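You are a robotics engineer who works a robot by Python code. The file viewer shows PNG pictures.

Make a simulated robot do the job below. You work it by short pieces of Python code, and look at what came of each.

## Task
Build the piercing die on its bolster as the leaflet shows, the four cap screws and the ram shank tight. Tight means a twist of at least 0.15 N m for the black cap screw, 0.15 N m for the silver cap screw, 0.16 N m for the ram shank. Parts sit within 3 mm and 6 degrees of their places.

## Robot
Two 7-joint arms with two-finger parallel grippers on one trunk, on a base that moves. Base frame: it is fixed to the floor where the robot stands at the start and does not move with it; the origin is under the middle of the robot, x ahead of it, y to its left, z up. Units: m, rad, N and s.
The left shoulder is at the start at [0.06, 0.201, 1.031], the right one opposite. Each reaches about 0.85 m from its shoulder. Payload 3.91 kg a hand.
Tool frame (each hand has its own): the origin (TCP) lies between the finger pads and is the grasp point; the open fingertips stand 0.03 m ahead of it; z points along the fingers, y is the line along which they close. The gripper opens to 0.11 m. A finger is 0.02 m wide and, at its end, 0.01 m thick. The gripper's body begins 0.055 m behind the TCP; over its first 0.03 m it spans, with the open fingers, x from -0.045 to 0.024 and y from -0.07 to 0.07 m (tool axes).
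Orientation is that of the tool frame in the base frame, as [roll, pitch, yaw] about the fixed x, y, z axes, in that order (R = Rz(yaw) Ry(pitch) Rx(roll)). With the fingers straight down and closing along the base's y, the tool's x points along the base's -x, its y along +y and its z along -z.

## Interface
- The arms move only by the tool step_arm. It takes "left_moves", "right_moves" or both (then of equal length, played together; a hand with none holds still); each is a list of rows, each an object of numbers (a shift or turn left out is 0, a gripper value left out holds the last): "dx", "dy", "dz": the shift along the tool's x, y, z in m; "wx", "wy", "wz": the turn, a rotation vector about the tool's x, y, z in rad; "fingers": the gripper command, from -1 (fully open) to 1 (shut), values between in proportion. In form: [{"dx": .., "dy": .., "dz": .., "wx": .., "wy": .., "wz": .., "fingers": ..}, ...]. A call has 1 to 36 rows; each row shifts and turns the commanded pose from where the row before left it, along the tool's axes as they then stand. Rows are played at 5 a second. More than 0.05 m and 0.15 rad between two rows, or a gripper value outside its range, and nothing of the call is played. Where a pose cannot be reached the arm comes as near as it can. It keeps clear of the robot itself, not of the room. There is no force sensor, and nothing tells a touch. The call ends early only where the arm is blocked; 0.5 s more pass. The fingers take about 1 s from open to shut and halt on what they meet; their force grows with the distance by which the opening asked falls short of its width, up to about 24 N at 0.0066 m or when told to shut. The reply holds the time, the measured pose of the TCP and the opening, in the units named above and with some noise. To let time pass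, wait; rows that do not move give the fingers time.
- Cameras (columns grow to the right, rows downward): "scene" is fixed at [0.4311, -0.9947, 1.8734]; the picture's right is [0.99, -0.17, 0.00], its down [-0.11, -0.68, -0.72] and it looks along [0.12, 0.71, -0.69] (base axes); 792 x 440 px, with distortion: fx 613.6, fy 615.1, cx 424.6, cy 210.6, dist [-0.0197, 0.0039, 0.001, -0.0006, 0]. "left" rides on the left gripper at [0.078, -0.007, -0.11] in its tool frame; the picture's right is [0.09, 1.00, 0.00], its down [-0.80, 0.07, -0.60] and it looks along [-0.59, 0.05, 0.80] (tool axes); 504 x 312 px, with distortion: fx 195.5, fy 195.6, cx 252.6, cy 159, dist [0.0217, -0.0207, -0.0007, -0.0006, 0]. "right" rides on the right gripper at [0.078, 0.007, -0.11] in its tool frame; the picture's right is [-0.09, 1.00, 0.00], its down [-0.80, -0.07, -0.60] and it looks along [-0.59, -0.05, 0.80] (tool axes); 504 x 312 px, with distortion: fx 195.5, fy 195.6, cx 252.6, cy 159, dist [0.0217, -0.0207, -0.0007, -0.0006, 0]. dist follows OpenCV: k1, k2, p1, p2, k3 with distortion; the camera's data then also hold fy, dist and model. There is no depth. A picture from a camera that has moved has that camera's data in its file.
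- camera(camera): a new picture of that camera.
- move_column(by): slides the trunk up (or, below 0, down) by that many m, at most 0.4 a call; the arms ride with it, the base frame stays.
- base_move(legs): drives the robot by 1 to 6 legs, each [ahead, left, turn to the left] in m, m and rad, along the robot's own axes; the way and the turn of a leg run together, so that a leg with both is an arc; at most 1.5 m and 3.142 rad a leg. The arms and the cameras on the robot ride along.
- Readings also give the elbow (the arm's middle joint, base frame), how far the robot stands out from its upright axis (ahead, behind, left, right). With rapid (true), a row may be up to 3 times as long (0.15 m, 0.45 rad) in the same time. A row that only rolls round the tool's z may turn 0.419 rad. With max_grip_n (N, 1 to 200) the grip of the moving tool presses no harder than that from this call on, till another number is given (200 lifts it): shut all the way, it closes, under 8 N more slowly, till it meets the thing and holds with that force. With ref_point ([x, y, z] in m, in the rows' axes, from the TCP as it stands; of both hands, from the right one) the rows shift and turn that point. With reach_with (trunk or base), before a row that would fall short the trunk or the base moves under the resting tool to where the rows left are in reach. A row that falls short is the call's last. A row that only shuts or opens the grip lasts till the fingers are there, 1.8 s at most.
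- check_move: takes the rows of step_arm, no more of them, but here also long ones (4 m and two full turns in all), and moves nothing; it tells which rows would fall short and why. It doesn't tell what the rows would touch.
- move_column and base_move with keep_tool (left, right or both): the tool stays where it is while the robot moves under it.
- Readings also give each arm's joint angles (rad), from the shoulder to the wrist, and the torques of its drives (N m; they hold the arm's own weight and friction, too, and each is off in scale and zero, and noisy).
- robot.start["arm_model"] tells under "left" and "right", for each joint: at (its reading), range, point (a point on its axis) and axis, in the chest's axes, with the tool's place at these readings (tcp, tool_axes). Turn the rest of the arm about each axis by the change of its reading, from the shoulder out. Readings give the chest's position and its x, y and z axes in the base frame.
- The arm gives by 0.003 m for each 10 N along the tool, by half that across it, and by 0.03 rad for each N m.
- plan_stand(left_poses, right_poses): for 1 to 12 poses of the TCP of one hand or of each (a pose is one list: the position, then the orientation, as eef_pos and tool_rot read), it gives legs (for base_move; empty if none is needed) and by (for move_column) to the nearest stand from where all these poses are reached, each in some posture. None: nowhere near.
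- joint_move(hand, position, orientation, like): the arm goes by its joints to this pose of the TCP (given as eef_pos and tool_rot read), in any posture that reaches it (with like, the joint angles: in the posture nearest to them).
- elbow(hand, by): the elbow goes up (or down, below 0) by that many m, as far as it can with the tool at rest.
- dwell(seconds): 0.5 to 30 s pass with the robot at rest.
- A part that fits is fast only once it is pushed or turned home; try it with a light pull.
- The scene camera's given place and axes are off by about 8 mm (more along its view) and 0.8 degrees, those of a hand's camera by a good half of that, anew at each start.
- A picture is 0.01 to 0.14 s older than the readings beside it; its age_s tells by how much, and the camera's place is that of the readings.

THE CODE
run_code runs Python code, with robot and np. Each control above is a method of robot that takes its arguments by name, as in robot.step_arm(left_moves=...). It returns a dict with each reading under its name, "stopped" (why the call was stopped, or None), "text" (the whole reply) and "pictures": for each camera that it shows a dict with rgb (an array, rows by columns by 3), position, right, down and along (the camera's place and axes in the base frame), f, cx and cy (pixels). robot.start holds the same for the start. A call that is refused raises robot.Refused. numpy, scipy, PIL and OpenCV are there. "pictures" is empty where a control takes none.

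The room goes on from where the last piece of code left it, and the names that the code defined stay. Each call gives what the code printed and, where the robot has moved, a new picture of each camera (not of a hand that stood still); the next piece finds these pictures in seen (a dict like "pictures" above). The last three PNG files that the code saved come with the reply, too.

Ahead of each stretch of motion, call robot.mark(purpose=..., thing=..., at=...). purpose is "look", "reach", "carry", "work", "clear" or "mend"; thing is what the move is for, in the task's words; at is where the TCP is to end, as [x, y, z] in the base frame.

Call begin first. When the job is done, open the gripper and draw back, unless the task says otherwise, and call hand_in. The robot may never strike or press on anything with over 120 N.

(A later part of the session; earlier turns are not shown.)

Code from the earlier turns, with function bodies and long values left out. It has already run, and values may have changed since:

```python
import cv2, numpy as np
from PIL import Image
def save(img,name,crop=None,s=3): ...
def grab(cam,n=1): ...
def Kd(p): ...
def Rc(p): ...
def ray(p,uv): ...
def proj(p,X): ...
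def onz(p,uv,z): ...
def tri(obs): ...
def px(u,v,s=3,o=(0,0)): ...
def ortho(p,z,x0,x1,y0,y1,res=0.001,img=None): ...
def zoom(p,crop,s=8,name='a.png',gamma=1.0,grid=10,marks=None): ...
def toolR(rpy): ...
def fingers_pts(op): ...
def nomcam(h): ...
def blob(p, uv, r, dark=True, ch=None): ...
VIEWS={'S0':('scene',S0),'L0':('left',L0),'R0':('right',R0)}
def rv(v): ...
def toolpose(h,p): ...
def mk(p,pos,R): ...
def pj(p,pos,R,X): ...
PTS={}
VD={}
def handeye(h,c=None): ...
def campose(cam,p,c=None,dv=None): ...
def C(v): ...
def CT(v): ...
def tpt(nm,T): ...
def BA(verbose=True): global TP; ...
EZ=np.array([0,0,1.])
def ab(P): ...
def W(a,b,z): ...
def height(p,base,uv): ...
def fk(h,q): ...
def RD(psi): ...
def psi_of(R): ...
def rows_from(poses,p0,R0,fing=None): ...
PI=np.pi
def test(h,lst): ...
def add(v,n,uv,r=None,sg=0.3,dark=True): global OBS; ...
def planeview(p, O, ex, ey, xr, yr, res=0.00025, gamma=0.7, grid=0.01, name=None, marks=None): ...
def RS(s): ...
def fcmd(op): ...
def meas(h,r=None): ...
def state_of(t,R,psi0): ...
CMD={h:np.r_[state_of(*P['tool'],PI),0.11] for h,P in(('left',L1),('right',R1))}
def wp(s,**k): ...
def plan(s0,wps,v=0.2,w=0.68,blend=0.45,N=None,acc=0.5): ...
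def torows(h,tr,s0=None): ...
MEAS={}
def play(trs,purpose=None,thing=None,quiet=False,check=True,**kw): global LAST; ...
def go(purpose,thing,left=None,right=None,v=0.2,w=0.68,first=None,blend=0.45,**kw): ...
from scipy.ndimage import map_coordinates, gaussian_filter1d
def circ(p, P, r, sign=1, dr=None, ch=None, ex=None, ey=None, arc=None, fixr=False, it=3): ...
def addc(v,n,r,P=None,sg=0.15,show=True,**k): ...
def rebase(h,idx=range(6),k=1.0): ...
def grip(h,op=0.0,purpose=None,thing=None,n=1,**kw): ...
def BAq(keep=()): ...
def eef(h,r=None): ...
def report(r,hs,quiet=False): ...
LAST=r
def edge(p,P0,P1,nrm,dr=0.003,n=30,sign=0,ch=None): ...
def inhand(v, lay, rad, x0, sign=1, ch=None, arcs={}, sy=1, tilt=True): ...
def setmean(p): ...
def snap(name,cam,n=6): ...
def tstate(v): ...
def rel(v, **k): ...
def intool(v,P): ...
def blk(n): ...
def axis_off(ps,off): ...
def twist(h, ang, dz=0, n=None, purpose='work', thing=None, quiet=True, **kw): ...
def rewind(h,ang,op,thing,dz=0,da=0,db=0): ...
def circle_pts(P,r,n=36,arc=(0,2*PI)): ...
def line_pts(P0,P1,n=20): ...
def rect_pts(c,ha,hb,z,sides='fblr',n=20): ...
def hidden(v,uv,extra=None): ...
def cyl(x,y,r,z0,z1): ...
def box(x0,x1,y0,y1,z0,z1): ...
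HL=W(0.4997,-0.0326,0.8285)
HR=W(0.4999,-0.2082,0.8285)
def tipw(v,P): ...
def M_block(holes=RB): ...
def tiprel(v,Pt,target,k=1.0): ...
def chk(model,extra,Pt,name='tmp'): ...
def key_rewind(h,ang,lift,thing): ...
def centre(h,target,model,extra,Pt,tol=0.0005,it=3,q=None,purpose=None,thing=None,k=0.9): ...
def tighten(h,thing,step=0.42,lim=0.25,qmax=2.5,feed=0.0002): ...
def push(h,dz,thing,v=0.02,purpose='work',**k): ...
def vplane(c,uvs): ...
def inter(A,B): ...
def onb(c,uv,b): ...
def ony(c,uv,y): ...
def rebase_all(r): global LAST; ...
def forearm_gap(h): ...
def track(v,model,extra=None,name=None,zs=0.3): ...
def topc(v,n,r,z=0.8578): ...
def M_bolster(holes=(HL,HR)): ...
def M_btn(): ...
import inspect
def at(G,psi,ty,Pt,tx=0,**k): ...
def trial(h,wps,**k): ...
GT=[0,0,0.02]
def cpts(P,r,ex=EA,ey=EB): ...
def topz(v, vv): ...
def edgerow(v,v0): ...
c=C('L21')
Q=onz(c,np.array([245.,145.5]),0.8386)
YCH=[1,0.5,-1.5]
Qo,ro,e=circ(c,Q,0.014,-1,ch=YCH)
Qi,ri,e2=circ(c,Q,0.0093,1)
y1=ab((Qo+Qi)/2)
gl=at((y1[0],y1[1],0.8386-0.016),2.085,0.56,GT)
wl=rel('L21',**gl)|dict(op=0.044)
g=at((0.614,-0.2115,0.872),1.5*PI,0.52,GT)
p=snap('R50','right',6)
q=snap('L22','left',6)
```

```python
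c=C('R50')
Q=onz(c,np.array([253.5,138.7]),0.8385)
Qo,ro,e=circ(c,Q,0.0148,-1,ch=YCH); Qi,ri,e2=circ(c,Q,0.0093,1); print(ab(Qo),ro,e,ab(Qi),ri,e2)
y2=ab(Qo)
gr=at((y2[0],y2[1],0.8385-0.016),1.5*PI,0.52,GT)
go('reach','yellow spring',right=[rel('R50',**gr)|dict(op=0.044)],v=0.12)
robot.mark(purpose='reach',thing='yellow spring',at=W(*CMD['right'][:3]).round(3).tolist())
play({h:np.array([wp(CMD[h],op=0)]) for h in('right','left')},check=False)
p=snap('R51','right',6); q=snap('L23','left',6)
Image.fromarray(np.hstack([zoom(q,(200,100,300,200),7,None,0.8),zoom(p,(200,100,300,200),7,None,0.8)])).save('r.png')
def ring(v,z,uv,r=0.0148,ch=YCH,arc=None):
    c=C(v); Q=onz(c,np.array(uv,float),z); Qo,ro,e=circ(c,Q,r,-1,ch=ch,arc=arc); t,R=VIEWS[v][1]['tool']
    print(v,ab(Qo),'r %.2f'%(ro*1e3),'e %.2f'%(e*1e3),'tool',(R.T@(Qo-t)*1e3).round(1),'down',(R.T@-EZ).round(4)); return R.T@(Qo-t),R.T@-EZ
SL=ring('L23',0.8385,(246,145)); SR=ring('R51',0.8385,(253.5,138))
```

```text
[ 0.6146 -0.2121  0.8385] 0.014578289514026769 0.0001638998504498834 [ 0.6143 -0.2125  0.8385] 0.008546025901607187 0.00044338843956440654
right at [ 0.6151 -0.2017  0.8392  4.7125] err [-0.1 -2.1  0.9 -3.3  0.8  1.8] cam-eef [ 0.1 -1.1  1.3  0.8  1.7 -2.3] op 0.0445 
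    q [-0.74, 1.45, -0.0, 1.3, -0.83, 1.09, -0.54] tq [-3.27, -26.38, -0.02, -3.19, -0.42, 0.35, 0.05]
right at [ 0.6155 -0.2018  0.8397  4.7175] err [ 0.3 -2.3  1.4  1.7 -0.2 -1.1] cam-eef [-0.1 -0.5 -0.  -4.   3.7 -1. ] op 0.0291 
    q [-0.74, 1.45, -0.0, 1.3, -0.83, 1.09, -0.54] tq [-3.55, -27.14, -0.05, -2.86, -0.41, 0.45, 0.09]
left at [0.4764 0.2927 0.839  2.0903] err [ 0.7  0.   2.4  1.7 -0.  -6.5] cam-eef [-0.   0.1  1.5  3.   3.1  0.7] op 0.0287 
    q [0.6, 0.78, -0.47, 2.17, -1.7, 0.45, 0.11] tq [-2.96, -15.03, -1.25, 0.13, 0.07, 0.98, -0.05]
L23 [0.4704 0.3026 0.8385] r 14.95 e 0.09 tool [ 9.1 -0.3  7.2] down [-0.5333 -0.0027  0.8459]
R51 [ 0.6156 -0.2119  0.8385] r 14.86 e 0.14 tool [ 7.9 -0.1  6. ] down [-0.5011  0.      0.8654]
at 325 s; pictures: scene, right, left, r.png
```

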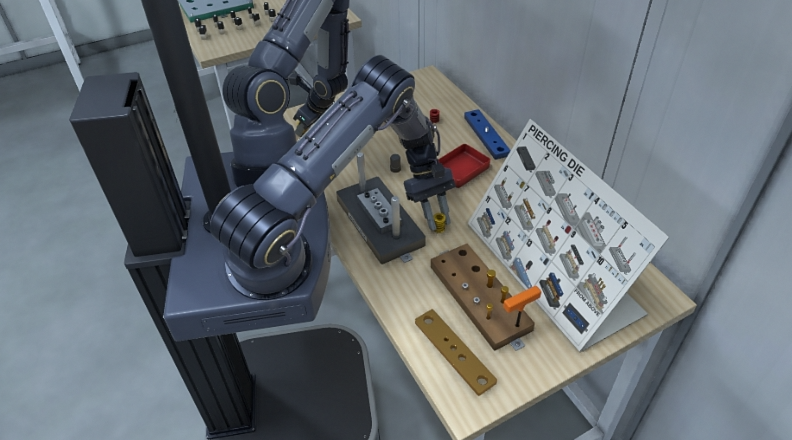

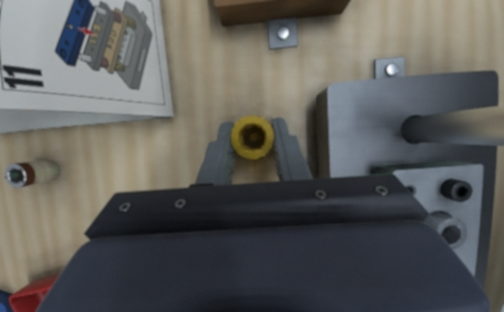

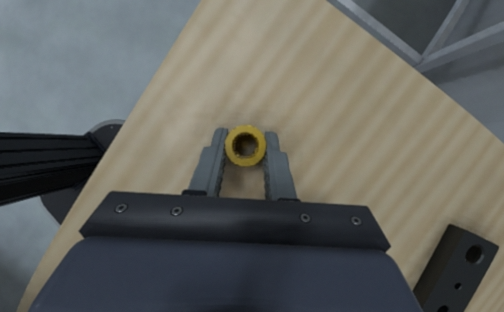

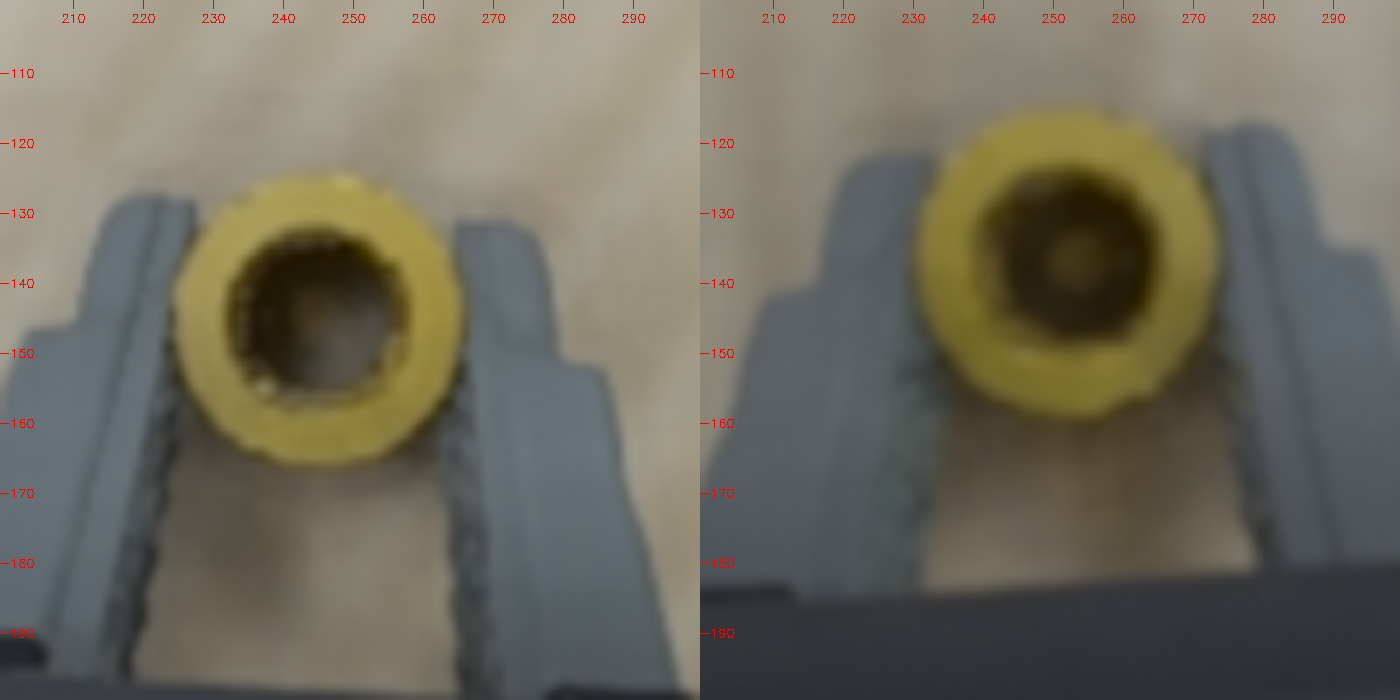

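```python
PSR=SR[0]+0.04*SR[1]; PSL=SL[0]+0.04*SL[1]
tR=ab(HR); tL=ab(HL)
e=tiprel('R51',PSR,(tR[0],tR[1],0.9575))
go('carry','yellow spring',first='right',right=[dict(z=e['z']+0.03),e|dict(z=e['z']+0.025),e],
   left=[dict(dz=0.10),dict(a=0.52,b=0.20,z=1.03,psi=1.9)],v=0.18,blend=0.3)
p=snap('R52','right',8); print(ab(tipw('R52',PSR)))
zoom(p,(215,100,290,175),12,'r.png',0.8)
```

```text
right at [ 0.5002 -0.1966  0.998   4.7135] err [ 0.7 -0.7  0.7 -2.3  1.8 -1.1] cam-eef [-1.  -0.4  1.7  0.5  1.6  0.9] op 0.0291 
    q [-0.88, 0.94, 0.11, 1.78, -0.73, 1.23, -0.42] tq [-2.2, -20.67, 0.52, -3.03, -0.42, 0.44, 0.11]
left at [0.5206 0.198  1.0302 1.9013] err [ 0.6 -2.   0.2  1.3  3.   2.4] cam-eef [ 0.7  1.   2.7 -0.3  0.7  1.3] op 0.0288 
    q [0.2, 0.11, -0.26, 2.3, -1.03, 1.05, -0.6] tq [-2.23, -8.31, 1.39, -4.82, -0.45, 0.82, 0.02]
[ 0.4999 -0.2066  0.9577]
at 328 s; pictures: scene, right, left, r.png
```

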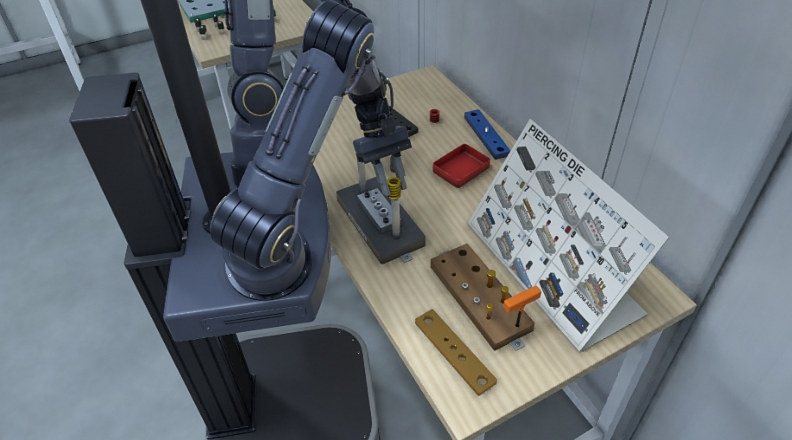

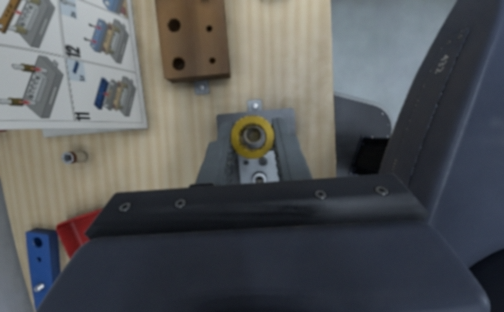

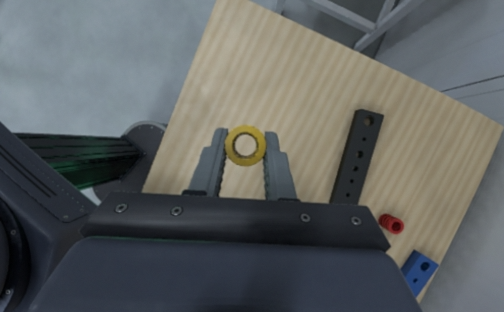

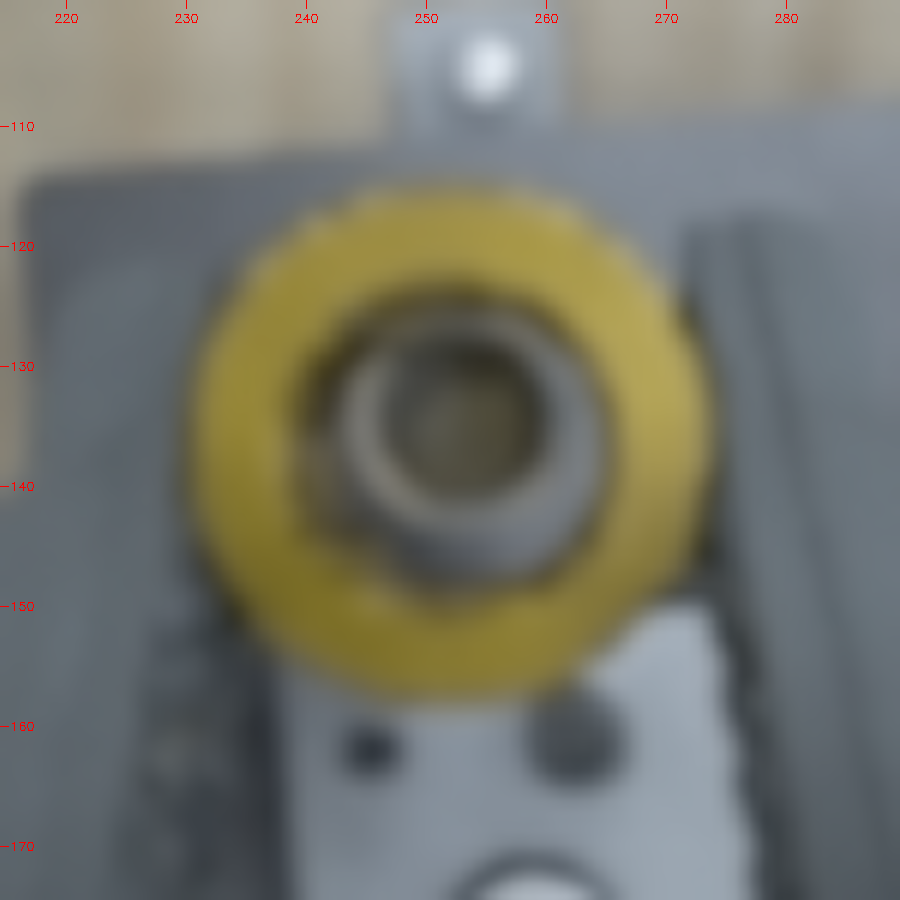

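```python
def ptop(v,uv,z=0.951):
    c=C(v); Q=onz(c,np.array(uv,float),z); Q,r,e=circ(c,Q,0.0065,1,dr=0.0016); print(v,'pillar top',ab(Q),'r %.2f e %.2f'%(r*1e3,e*1e3)); return Q
Q=ptop('R52',(253.2,134.3)); c=C('R52'); ft=tipw('R52',PSR)
print('off',(ab(Q)-ab(ft))*1e3)
zoom(c,(230,112,278,160),18,'r.png',0.8,marks=[proj(c,cpts(Q,0.0065)),proj(c,cpts(ft,0.0105))])
```

```text
R52 pillar top [ 0.5005 -0.2089  0.951 ] r 6.45 e 0.10
off [ 0.6098 -2.3012 -6.6663]
at 328 s; pictures: r.png
```

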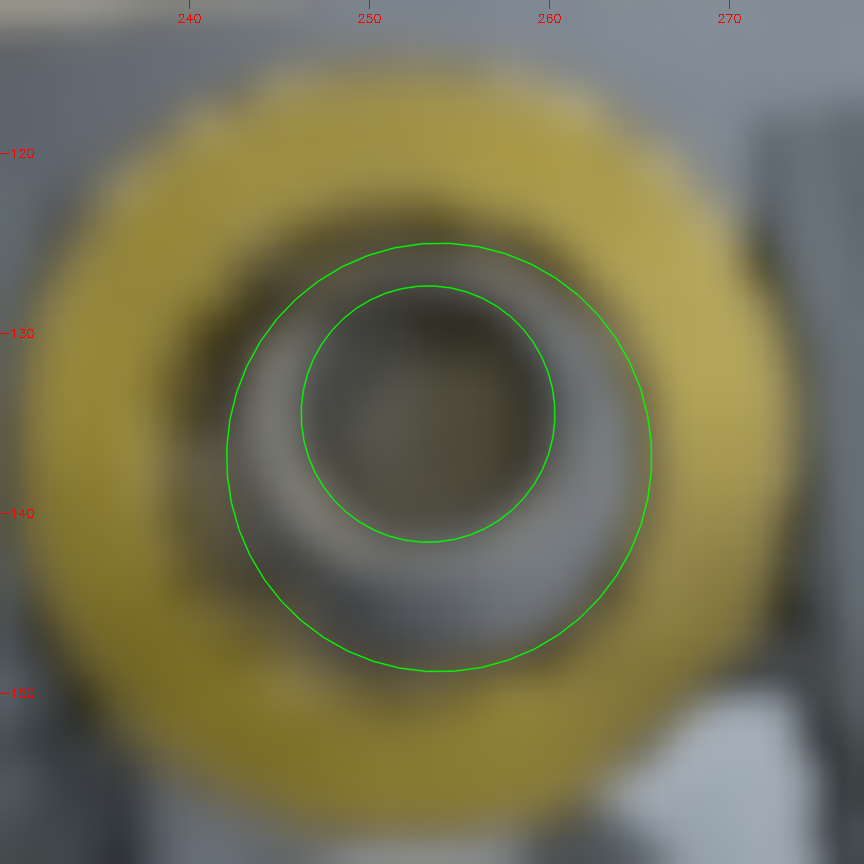

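```python
z0=MEAS['right'][2]
go('carry','yellow spring',right=[dict(da=0.0005,db=-0.002,dz=-0.003),dict(dz=-0.017)],v=0.04,quiet=True)
print(MEAS['right'][2]-z0,LAST['right_joint torques'])
p=snap('R53','right',6); Q=ptop('R53',(253.5,137)); ft=tipw('R53',PSR); print(ab(ft),(ab(Q)-ab(ft))*1e3)
zoom(p,(215,100,290,175),12,'r.png',0.8)
```

```text
-0.020399999999999974 [-2.71, -19.64, 0.25, -2.97, -0.42, 0.46, 0.13]
R53 pillar top [ 0.4091 -0.1255  0.951 ] r 131.45 e 0.67
[ 0.5005 -0.2094  0.9372] [-91.346   83.9655  13.8477]
at 329 s; pictures: scene, right, r.png
```

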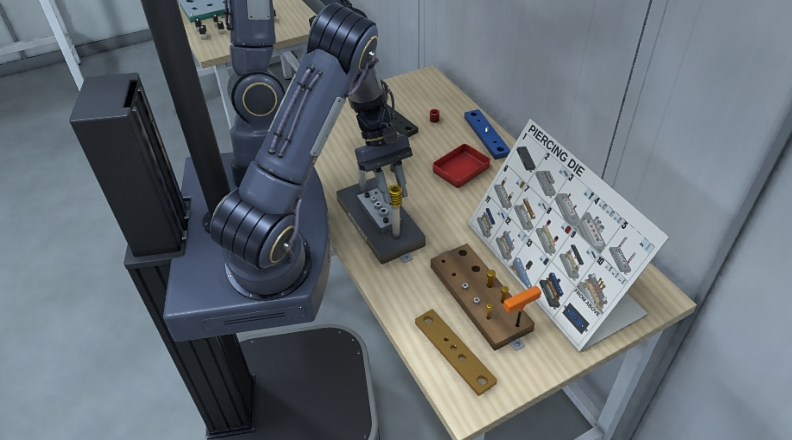

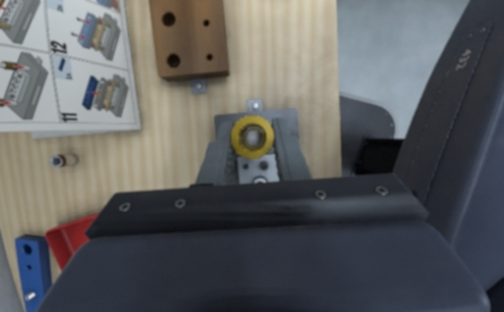

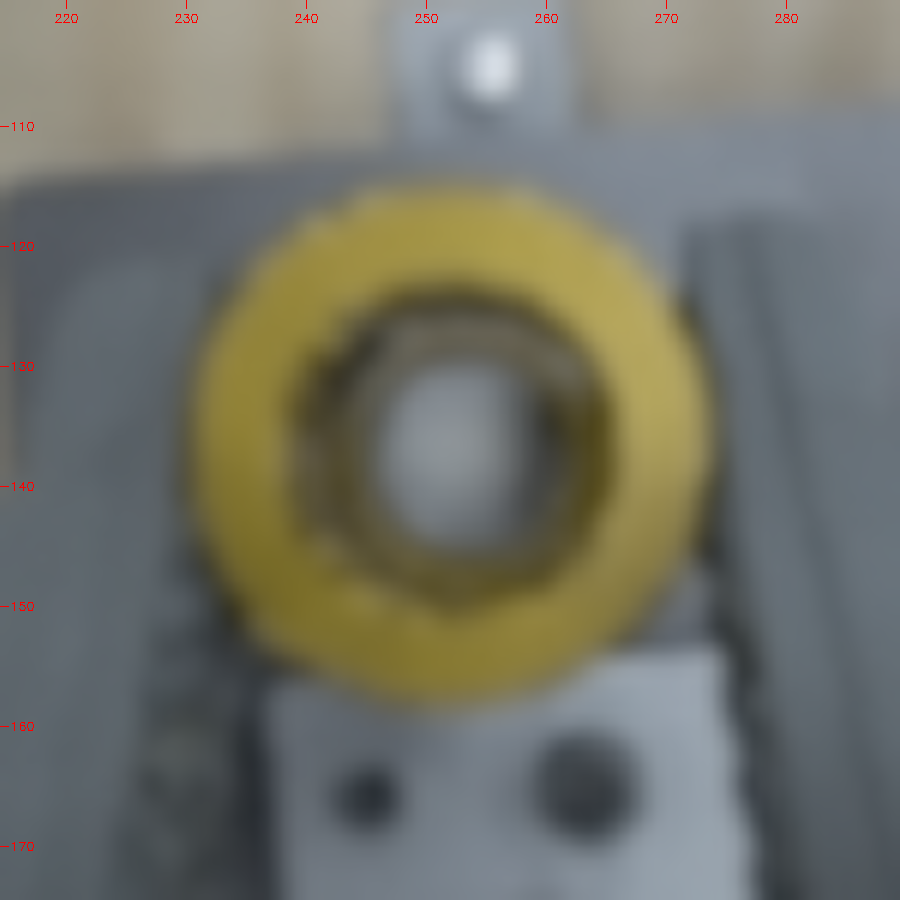

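```python
push('right',-(0.9372-0.8285)-0.001,'yellow spring',v=0.09,purpose='carry',db=0.0006)
p=snap('R54','right',4); print(ab(tipw('R54',PSR)))
```

```text
moved -108.1 of -109.7 pos [ 0.501  -0.1985  0.8695] err [ 1.  -1.2  1.9 -0.3  3.8 -2.2] op 0.0291 tq [-2.39, -21.08, -0.01, -1.98, -0.32, 0.03, 0.13]
[ 0.5013 -0.2082  0.8291]
at 331 s; pictures: scene, right
```

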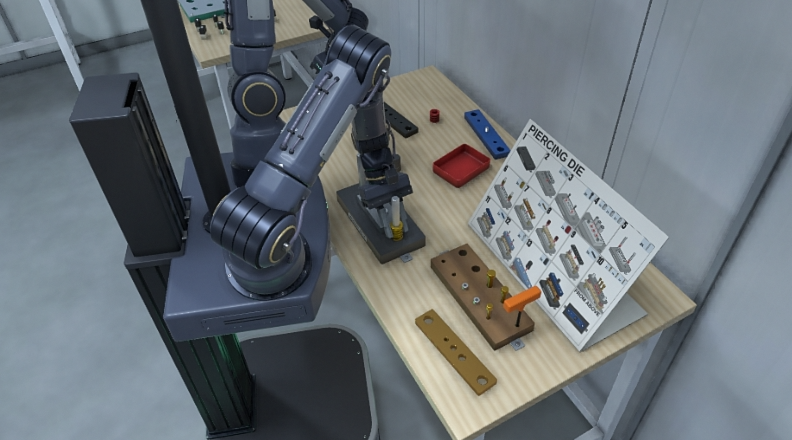

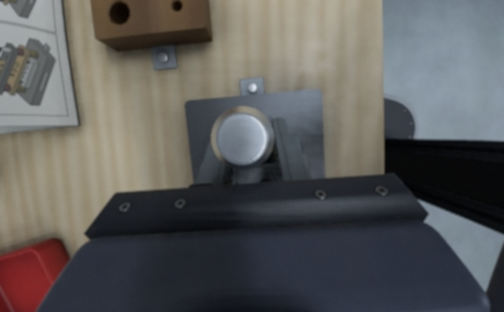

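```python
def delay(tr,n,s0): return np.vstack([np.tile(s0,(n,1)),tr])
gc=(ab(PTS['gL'])+ab(PTS['gR']))/2; d=ab(PTS['gL'])-ab(PTS['gR']); gy=np.arctan2(-d[0],d[1]); print(gc,gy)
grip('right',0.046,'clear','yellow spring',quiet=True)
trR=plan(CMD['right'],[dict(z=1.01),dict(a=0.48,b=-0.40,z=1.0,ty=0.15,op=0.06),dict(a=gc[0],b=gc[1]+0.002,z=0.895,ty=0,tx=0,psi=1.5*PI+gy)],v=0.22,blend=0.25)
g=at((tL[0],tL[1],0.9575),PI/2,0.562,PSL)
trL=plan(CMD['left'],[dict(a=0.535,b=0.08,z=1.03,psi=1.7),g|dict(z=g['z']+0.022),g],v=0.18)
print(len(trR),len(trL))
n=max(len(trR)-len(trL)+2,7)
play({'left':delay(trL,n,CMD['left']),'right':trR},'carry','yellow spring')
p=snap('L24','left',8); print(ab(tipw('L24',PSL))); q=snap('R55','right',6)
zoom(p,(210,108,285,183),12,'l.png',0.8); save(q['rgb'],'r.png',s=2)
```

```text
[ 0.4634 -0.5259  0.8098] 0.112610643863641
14 10
left at [ 0.5006 -0.0441  0.9992  1.5743] err [ 0.5 -0.   0.5  3.5  5.  -2.5] cam-eef [ 0.8 -1.2  1.5 -0.4  1.8 -1.5] op 0.0288 
    q [-0.34, 0.57, 0.13, 2.26, -0.8, 1.17, -0.07] tq [-3.67, -10.99, 1.61, -3.47, -0.09, 0.97, -0.06]
right at [ 0.4652 -0.5243  0.8987  4.8225] err [ 1.8 -0.5  3.7 -2.5  1.  -2.6] cam-eef [-0.2  0.4  0.5 -1.2  1.7  1.4] op 0.0596 
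    q [0.27, 0.66, 0.02, 2.01, -0.78, 0.51, -1.57] tq [-3.14, -17.72, 0.93, -1.61, -0.17, -0.07, 0.08]
[ 0.5007 -0.0329  0.9588]
at 336 s; pictures: scene, right, left, l.png, r.png
```

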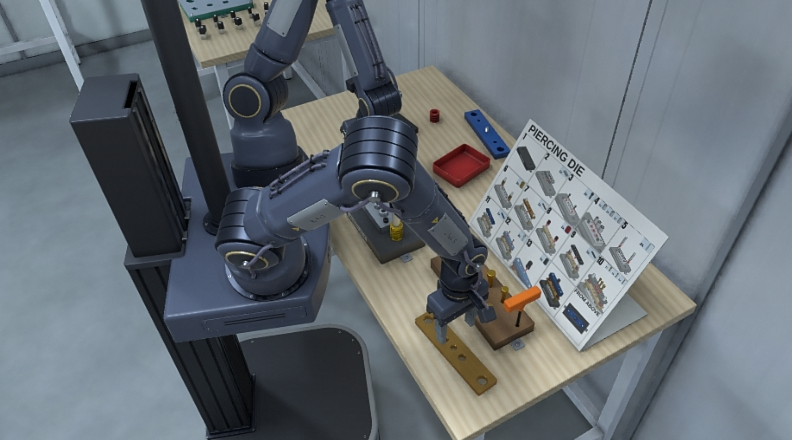

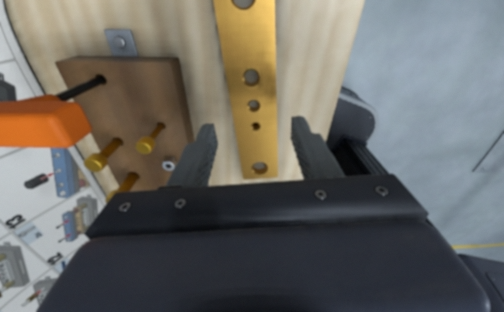

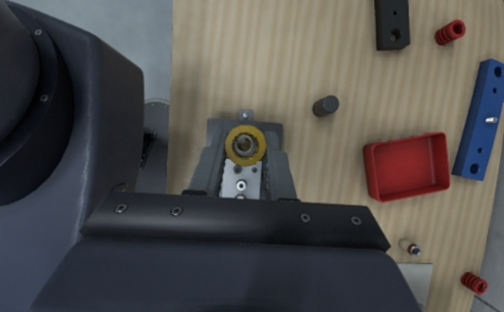

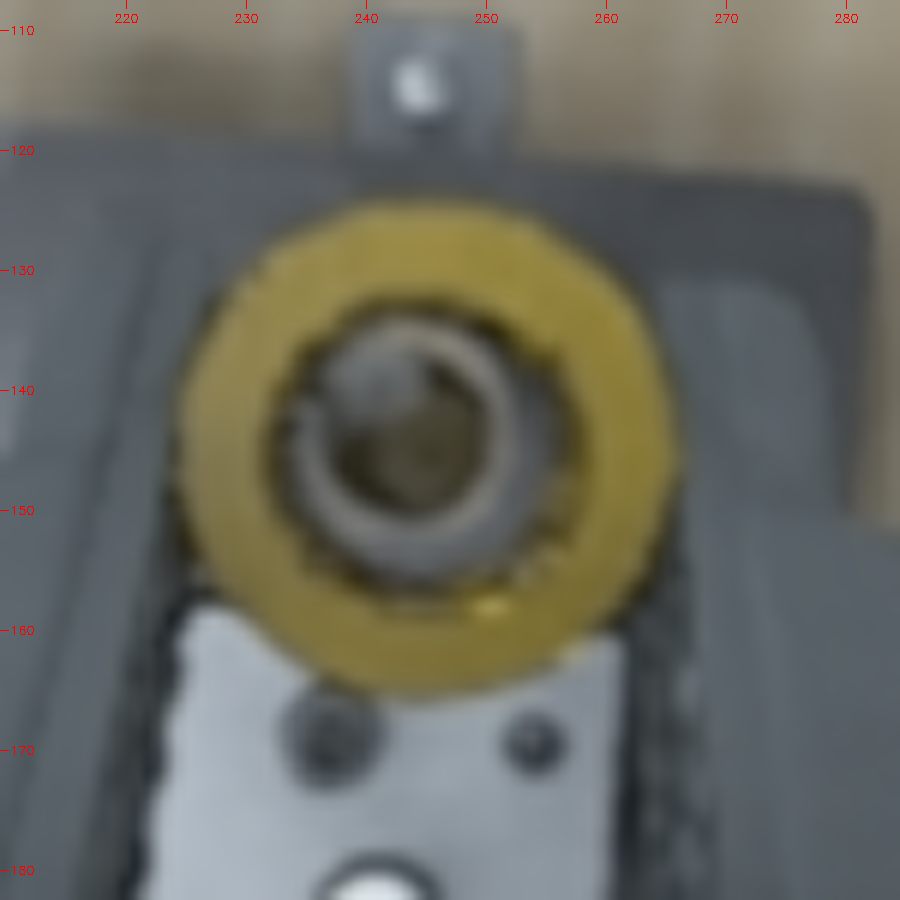

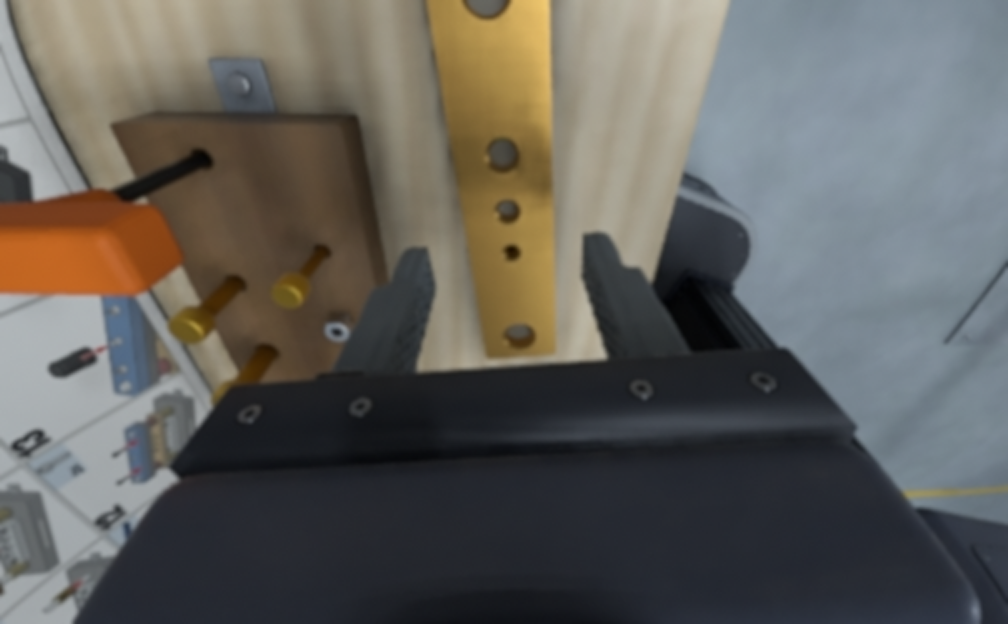

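```python
c=C('L24'); Q=onz(c,np.array([243.3,143.6]),0.951); ft=tipw('L24',PSL); oL=ab(Q)-ab(ft); print(ab(Q),oL*1e3)
c=C('R55'); res={}
for n,r in(('gL',.0105),('gSm',.004),('gMid',.0055),('gBig',.007),('gR',.0105)):
    arc=None
    if n=='gR': arc=(0.1,PI-0.1)
    Q,rr,e=circ(c,PTS[n],r,0,arc=arc); res[n]=ab(Q); print(n,ab(Q),ab(PTS[n]),'r %.2f e %.2f'%(rr*1e3,e*1e3))
print(tstate('R55'))
O=W(*gc); ex=W(np.cos(gy),np.sin(gy),0); ey=W(-np.sin(gy),np.cos(gy),0)
planeview(c,O,-ey,-ex,(-0.115,0.115),(-0.035,0.035),res=0.00018,name='r.png',gamma=0.9)
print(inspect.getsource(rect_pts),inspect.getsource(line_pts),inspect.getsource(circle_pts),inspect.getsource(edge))
```

```text
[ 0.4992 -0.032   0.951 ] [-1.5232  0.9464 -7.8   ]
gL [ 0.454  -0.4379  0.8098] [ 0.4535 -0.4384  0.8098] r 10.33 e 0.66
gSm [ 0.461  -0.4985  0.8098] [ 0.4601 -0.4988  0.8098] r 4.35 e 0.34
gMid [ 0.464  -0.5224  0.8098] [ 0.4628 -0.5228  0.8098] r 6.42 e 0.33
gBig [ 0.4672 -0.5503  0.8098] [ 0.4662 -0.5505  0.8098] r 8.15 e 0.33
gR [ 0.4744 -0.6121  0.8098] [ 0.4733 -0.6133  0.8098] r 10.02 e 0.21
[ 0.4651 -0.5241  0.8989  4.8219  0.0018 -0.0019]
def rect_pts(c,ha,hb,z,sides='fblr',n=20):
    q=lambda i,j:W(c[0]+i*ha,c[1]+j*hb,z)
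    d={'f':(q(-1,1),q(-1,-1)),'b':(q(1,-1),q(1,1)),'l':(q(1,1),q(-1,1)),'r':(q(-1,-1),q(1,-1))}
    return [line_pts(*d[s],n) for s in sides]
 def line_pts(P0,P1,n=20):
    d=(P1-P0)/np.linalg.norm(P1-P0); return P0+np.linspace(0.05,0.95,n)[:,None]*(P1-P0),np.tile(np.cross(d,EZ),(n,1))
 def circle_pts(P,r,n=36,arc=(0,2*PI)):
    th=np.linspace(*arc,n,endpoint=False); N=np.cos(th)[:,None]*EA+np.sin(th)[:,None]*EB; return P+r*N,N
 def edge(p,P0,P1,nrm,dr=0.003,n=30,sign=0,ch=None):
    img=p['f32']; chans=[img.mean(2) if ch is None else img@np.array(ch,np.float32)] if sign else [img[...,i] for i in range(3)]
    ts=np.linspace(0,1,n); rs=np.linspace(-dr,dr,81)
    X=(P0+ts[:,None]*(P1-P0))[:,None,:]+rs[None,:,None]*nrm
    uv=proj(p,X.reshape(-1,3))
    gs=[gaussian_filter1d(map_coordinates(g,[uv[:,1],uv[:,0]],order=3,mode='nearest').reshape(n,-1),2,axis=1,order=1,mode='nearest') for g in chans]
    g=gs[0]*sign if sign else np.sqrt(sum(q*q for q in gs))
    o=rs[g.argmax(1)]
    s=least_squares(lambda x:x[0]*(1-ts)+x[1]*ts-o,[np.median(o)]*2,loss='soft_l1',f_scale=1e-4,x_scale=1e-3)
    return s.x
at 336 s; pictures: r.png
```

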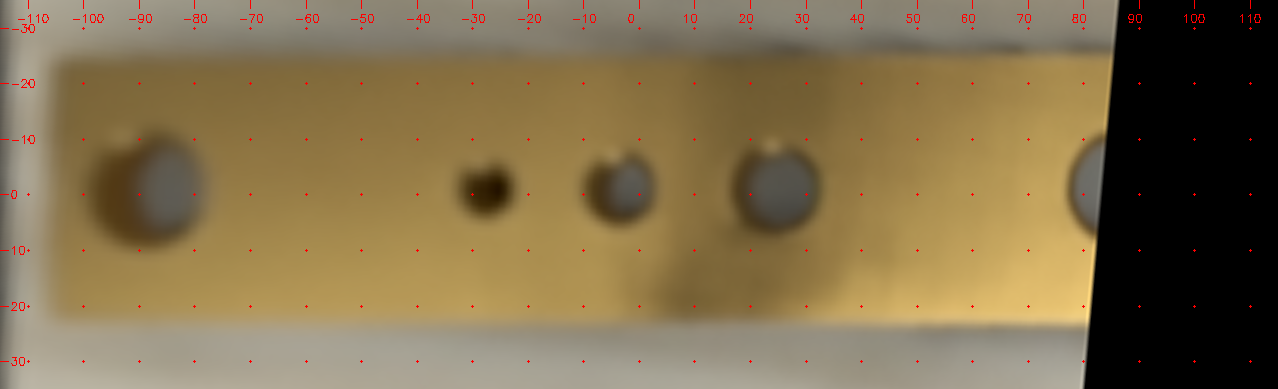

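```python
z0=MEAS['left'][2]
wr=rel('R55',a=0.4643,b=-0.5255,z=0.8312,psi=1.5*PI+0.114,ty=0,tx=0)|dict(op=0.068)
go('carry','yellow spring',left=[dict(da=-0.0013,db=0.0008,dz=-0.004),dict(dz=-0.017)],v=0.04,quiet=True)
m=MEAS['left'][2]-z0; print(m,LAST['left_joint torques'])
if m<-0.018:
    dz=-(0.9588+m-0.8285)-0.001
    go('carry','yellow spring',left=[dict(dz=dz,da=0.0003)],right=[wr|dict(z=wr['z']+0.04),wr],v=0.09)
    p=snap('L25','left',4); print(ab(tipw('L25',PSL))); q=snap('R56','right',6); print(tstate('R56'))
    save(q['rgb'],'r.png',s=2)
```

```text
-0.02079999999999993 [-4.15, -11.35, 1.61, -2.56, -0.04, 0.89, 0.01]
left at [ 0.4991 -0.0428  0.8686  1.5723] err [ 0.   0.5  1.4  1.5 -0.  -0.6] cam-eef [ 0.7  0.2  1.5 -0.1  2.2 -1.7] op 0.0288 
    q [-0.31, 1.02, -0.01, 2.21, -1.11, 0.84, 0.25] tq [-4.39, -14.49, 1.02, 1.33, 0.32, 1.38, -0.08]
right at [ 0.4635 -0.526   0.8293  4.8305] err [ 0.9 -0.8  2.   1.   1.8 -0.3] cam-eef [ 1.  -0.5  0.8 -3.1  3.7 -2.7] op 0.0677 
    q [0.24, 0.86, -0.1, 1.96, -0.89, 0.34, -1.48] tq [-2.99, -17.87, 0.38, -0.91, -0.18, -0.22, 0.04]
[ 0.4991 -0.0312  0.8281]
[ 0.4641 -0.5263  0.8297  4.829   0.0019  0.0002]
at 340 s; pictures: scene, right, left, r.png
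```

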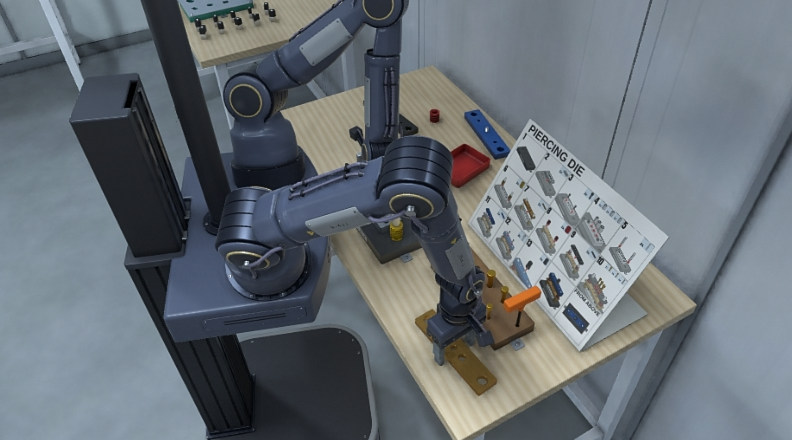

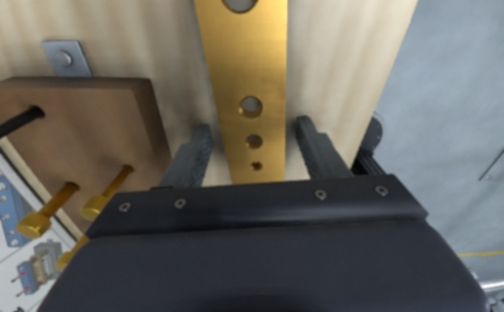

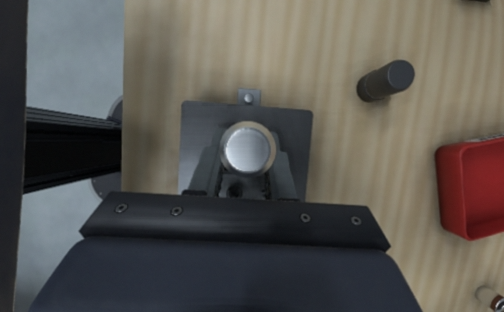

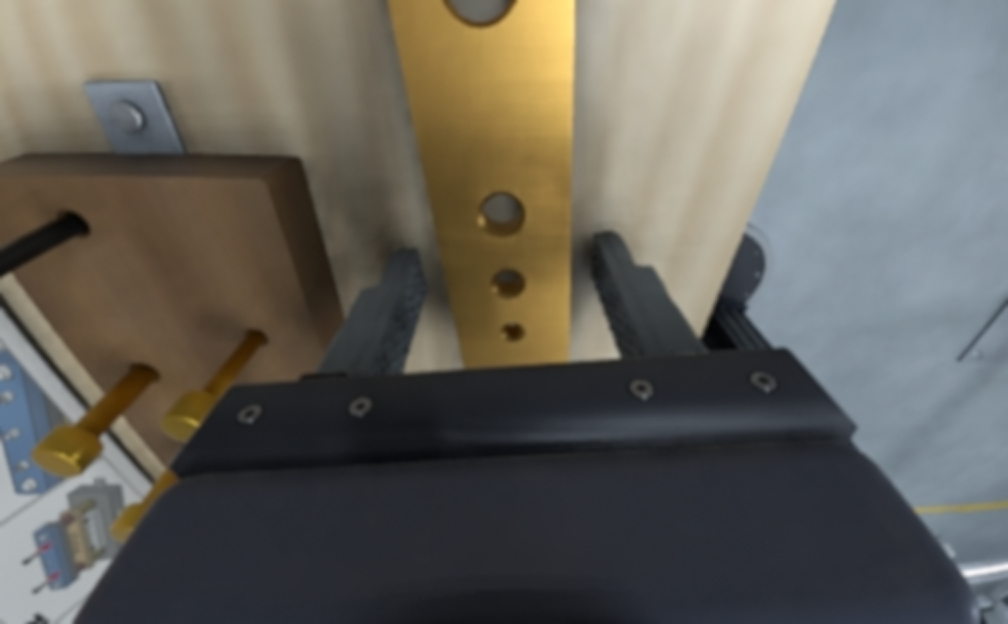

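```python
robot.mark(purpose='reach',thing='stripper plate',at=W(*CMD['right'][:3]).round(3).tolist())
play({'right':np.array([wp(CMD['right'],op=0,dz=0.0005)]),'left':np.array([wp(CMD['left'],op=0.046)])},check=False)
q=snap('R57','right',6)
RS2=(0.958,-0.267)
for ps in(-0.7,-0.9,-1.1,-1.3):
  for ty in(0.56,0.7,0.85):
    w=[dict(z=1.02),at((0.62,0.0,1.02),0.5,ty,GT),at((0.90,-0.12,0.93),ps,ty,GT),at((*RS2,0.87),ps,ty,GT),at((*RS2,0.8175),ps,ty,GT)]
    print(ps,ty,trial('left',w)[:260])
```

```text
right at [ 0.463  -0.5263  0.8294  4.8315] err [ 0.4 -1.   1.6  2.  -0.2 -2.5] cam-eef [ 1.2  0.   1.8 -2.7 -0.9  1.2] op 0.048 
    q [0.25, 0.86, -0.09, 1.96, -0.89, 0.34, -1.48] tq [-2.99, -19.74, 0.41, -2.12, -0.15, 0.1, -0.05]
left at [ 0.4989 -0.0428  0.8683  1.5703] err [-0.2  0.4  1.1 -0.5 -0.  -0.6] cam-eef [ 0.8  0.2  1.3  1.4  2.8 -0.8] op 0.0457 
    q [-0.31, 1.02, -0.01, 2.21, -1.11, 0.84, 0.25] tq [-4.68, -13.86, 1.29, -0.16, 0.15, 0.88, -0.06]
-0.7 0.56 left hand would fall short: row 26, 27, 29 (row 26: joint 7 at its end (1 is at the shoulder); short by 0.008 m and 0.0 rad; another posture of the arm reaches the last pose; with reach_with the robot looks for a place from which the rows are in reach)
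-0.7 0.7 every row is in reach
-0.7 0.85 every row is in reach
-0.9 0.56 left hand would fall short: row 23, 24, 25, 26, 27, 28 (row 23: joint 7 at its end (1 is at the shoulder); short by 0.01 m and 0.035 rad; another posture of the arm reaches the last pose; with reach_with the robot looks for a place from which the rows are in r
-0.9 0.7 every row is in reach
-0.9 0.85 every row is in reach
-1.1 0.56 every row is in reach
-1.1 0.7 every row is in reach
-1.1 0.85 every row is in reach
-1.3 0.56 left hand would fall short: row 30, 31 (row 30: joint 4 at its end (1 is at the shoulder); short by 0.018 m and 0.0 rad; no clear posture reaches the last pose from here; it does with the base 0.1 m ahead and 0.0 to the left; it does with the tool turned by [0
-1.3 0.7 left hand would fall short: row 31 (row 31: joint 4 at its end (1 is at the shoulder); short by 0.013 m and 0.0 rad; the last pose is in reach with the trunk moved by -0.05 m; with reach_with the robot looks for a place from which the rows are in reach)
-1.3 0.85 every row is in reach
at 341 s; pictures: scene, right, left
```

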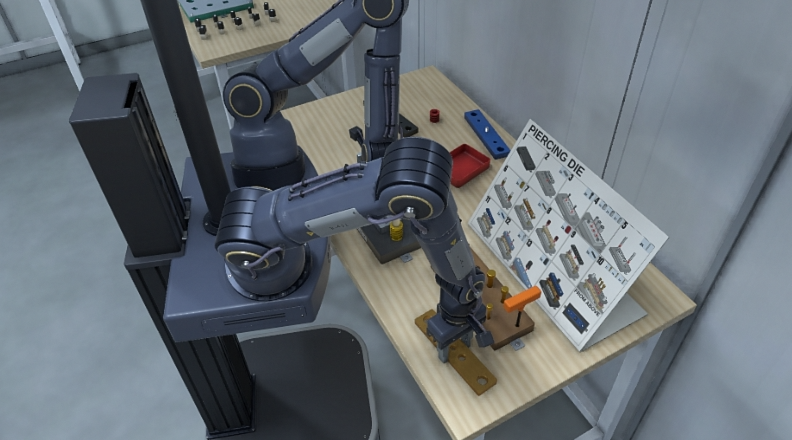

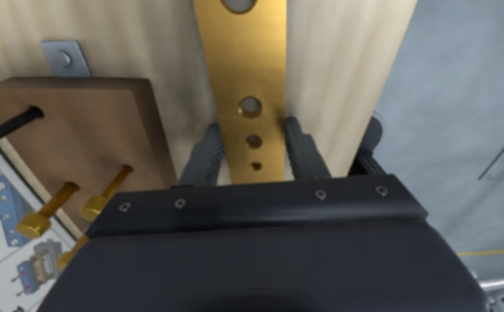

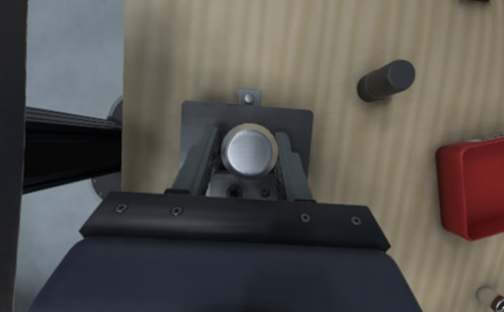

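```python
def platefit(v,z,c0,yaw0,holes,halfw=0.024,er=(-0.03,0.08),ch=None,sign=0,name=None):
    # holes: list of (s along +b-ish, r, arc); returns centre and yaw (bench)
    c=C(v); c0=np.array(c0,float); yaw=yaw0
    for it in range(2):
        ex=W(np.cos(yaw),np.sin(yaw),0); ey=W(-np.sin(yaw),np.cos(yaw),0); O=W(c0[0],c0[1],z)
        A_=[];y_=[];ds=[]
        for s,r,arc in holes:
            Q,rr,e=circ(c,O+s*ey,r,sign,arc=arc,ch=ch,fixr=arc is not None); d=Q-O-s*ey; ds.append(d@ey); A_.append([1,-s]); y_.append(d@ex)
            if it: print('  hole',s,'d',round(d@ex*1e3,2),round(d@ey*1e3,2),'r %.2f e %.2f'%(rr*1e3,e*1e3))
        eo=[edge(c,O+sg*halfw*ex+er[0]*ey,O+sg*halfw*ex+er[1]*ey,ex,dr=0.0025) for sg in(-1,1)]
        if it: print('  edges',(np.array(eo)*1e3).round(2).tolist())
        for k in(0,1): A_+=[[1,-er[k]]]*2; y_+=[(eo[0][k]+eo[1][k])/2]*2
        x=np.linalg.lstsq(np.array(A_),np.array(y_),rcond=None)[0]
        c0=ab(O+x[0]*ex+np.median(ds)*ey)[:2]; yaw+=x[1]
    ex=W(np.cos(yaw),np.sin(yaw),0); ey=W(-np.sin(yaw),np.cos(yaw),0); O=W(c0[0],c0[1],z)
    print(v,'plate',c0,'yaw %.4f'%yaw)
    if name: planeview(c,O,-ey,-ex,(-0.115,0.115),(-0.035,0.035),res=0.00018,name=name,gamma=0.8,marks=[(-s,0,r) for s,r,_ in holes])
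    return O,ex,ey
def intoolframe(v,O,*dirs):
    t,R=VIEWS[v][1]['tool']; d=VD.get(v,np.zeros(6)); t=t+d[:3]; R=rv(d[3:])@R
    return [R.T@(O-t)]+[R.T@x for x in dirs]
GH=[(0.0267,0.0044,None),(0.0031,0.0064,None),(-0.0246,0.0082,None),(-0.0878,0.0103,(0.4,PI-0.2))]
O,ex,ey=platefit('R57',0.8098,(0.4643,-0.5255),0.114,GH,er=(-0.085,0.01),name='r.png')
GP=intoolframe('R57',O,ex,ey,EZ); print(GP)
R1=(0.8329,0.1787)
for ps in(PI/2,1.0):
    w=[dict(z=1.01),at((0.62,0.06,1.0),ps,0.56,GT),at((*R1,0.87),ps,0.56,GT),at((*R1,0.8175),ps,0.56,GT),at((*R1,0.95),ps,0.56,GT),at((0.5,-0.0326,1.0),PI/2,0.56,GT)]
    print(ps,trial('left',w)[:260])
for ps in(-1.1,-0.7,0,0.8,PI/2):
    w=[dict(z=1.02),at((0.62,0.0,1.02),0.5,0.7,GT),at((0.90,-0.12,0.93),-1.1,0.7,GT),at((*RS2,0.8175),-1.1,0.7,GT),at((0.90,-0.12,0.95),-1.1,0.7,GT),at((0.65,-0.08,1.0),(ps-1.1)/2,0.7,GT),at((0.5,-0.208,1.0),ps,0.7,GT),at((0.5,-0.208,0.899),ps,0.7,GT)]
    print('HR',ps,trial('left',w)[:260])
```

```text
hole 0.0267 d -0.4 0.48 r 4.48 e 0.54
  hole 0.0031 d 0.08 -0.11 r 6.56 e 0.33
  hole -0.0246 d -0.01 -0.61 r 8.14 e 0.51
  hole -0.0878 d 0.05 0.12 r 10.30 e 0.13
  edges [[-0.16, -0.12], [0.14, 0.19]]
R57 plate [ 0.4634 -0.5243] yaw 0.1181
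[array([-0.0019,  0.    ,  0.0205]), array([-0.0004, -1.    ,  0.    ]), array([-1.    ,  0.0004,  0.0024]), array([-0.0024, -0.    , -1.    ])]
1.5707963267948966 every row is in reach
1.0 every row is in reach
HR -1.1 every row is in reach
HR -0.7 every row is in reach
HR 0 every row is in reach
HR 0.8 every row is in reach
HR 1.5707963267948966 every row is in reach
at 341 s; pictures: scene, r.png
```

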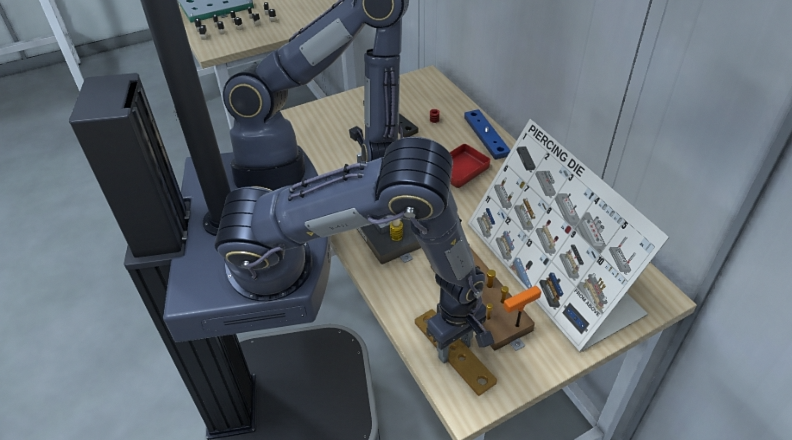

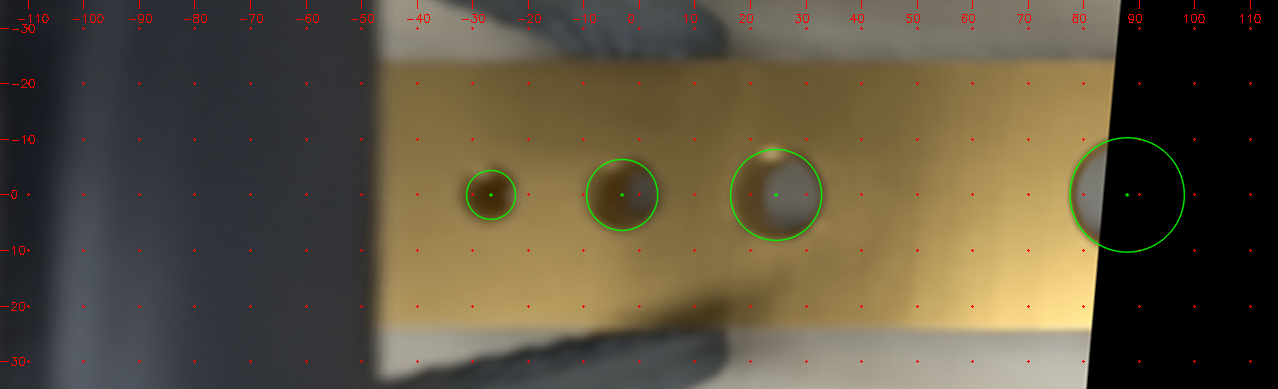

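```python
PG=GP[0]-0.0113*GP[3]
BCN=(0.4998,-0.1204)
e=tiprel('R57',PG,(*BCN,0.966)); pr=rel('R57',psi=1.5*PI+0.0004)['psi']
trL=plan(CMD['left'],[dict(z=1.01),at((0.64,0.09,0.99),PI/2,0.56,GT,op=0.05),at((*R1,0.90),PI/2,0.56,GT),at((*R1,0.862),PI/2,0.56,GT)],v=0.22,blend=0.3)
trR=plan(CMD['right'],[dict(z=0.87),dict(z=1.015,b=-0.47,a=0.47),e|dict(z=1.015,psi=pr),e],v=0.15,blend=0.4)
print(len(trL),len(trR))
play({'right':trR,'left':trL},'carry','stripper plate')
p=snap('R58','right',6); q=snap('L26','left',6); save(p['rgb'],'r.png',s=2); zoom(q,(210,108,285,183),10,'l.png',0.8)
print(tstate('R58'),ab(tipw('R58',PG)))
```

```text
16 21
right at [ 0.4999 -0.121   0.9976  4.7115] err [ 0.9  0.3  2.3 -0.6 -1.2 -1.3] cam-eef [ 0.4 -1.4  0.3  0.1  1.9 -1.5] op 0.048 
    q [-0.7, 0.86, 0.29, 1.83, -0.58, 0.85, -0.52] tq [-3.23, -22.83, 2.59, -5.55, -0.12, -0.02, 0.07]
left at [0.8347 0.1689 0.8822 1.5753] err [ 1.8  0.8  3.3  4.5  5.  -2.5] cam-eef [-1.1 -0.2  1.6 -0.4  2.4  0.3] op 0.0497 
    q [0.35, 1.02, -0.09, 1.21, -1.02, 1.02, -0.97] tq [-7.3, -22.2, 1.09, -6.4, -0.49, 0.52, 0.01]
[ 0.5001 -0.1217  0.9977  4.7116 -0.0021 -0.0002] [ 0.5001 -0.1197  0.9659]
at 347 s; pictures: scene, right, left, r.png, l.png
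```

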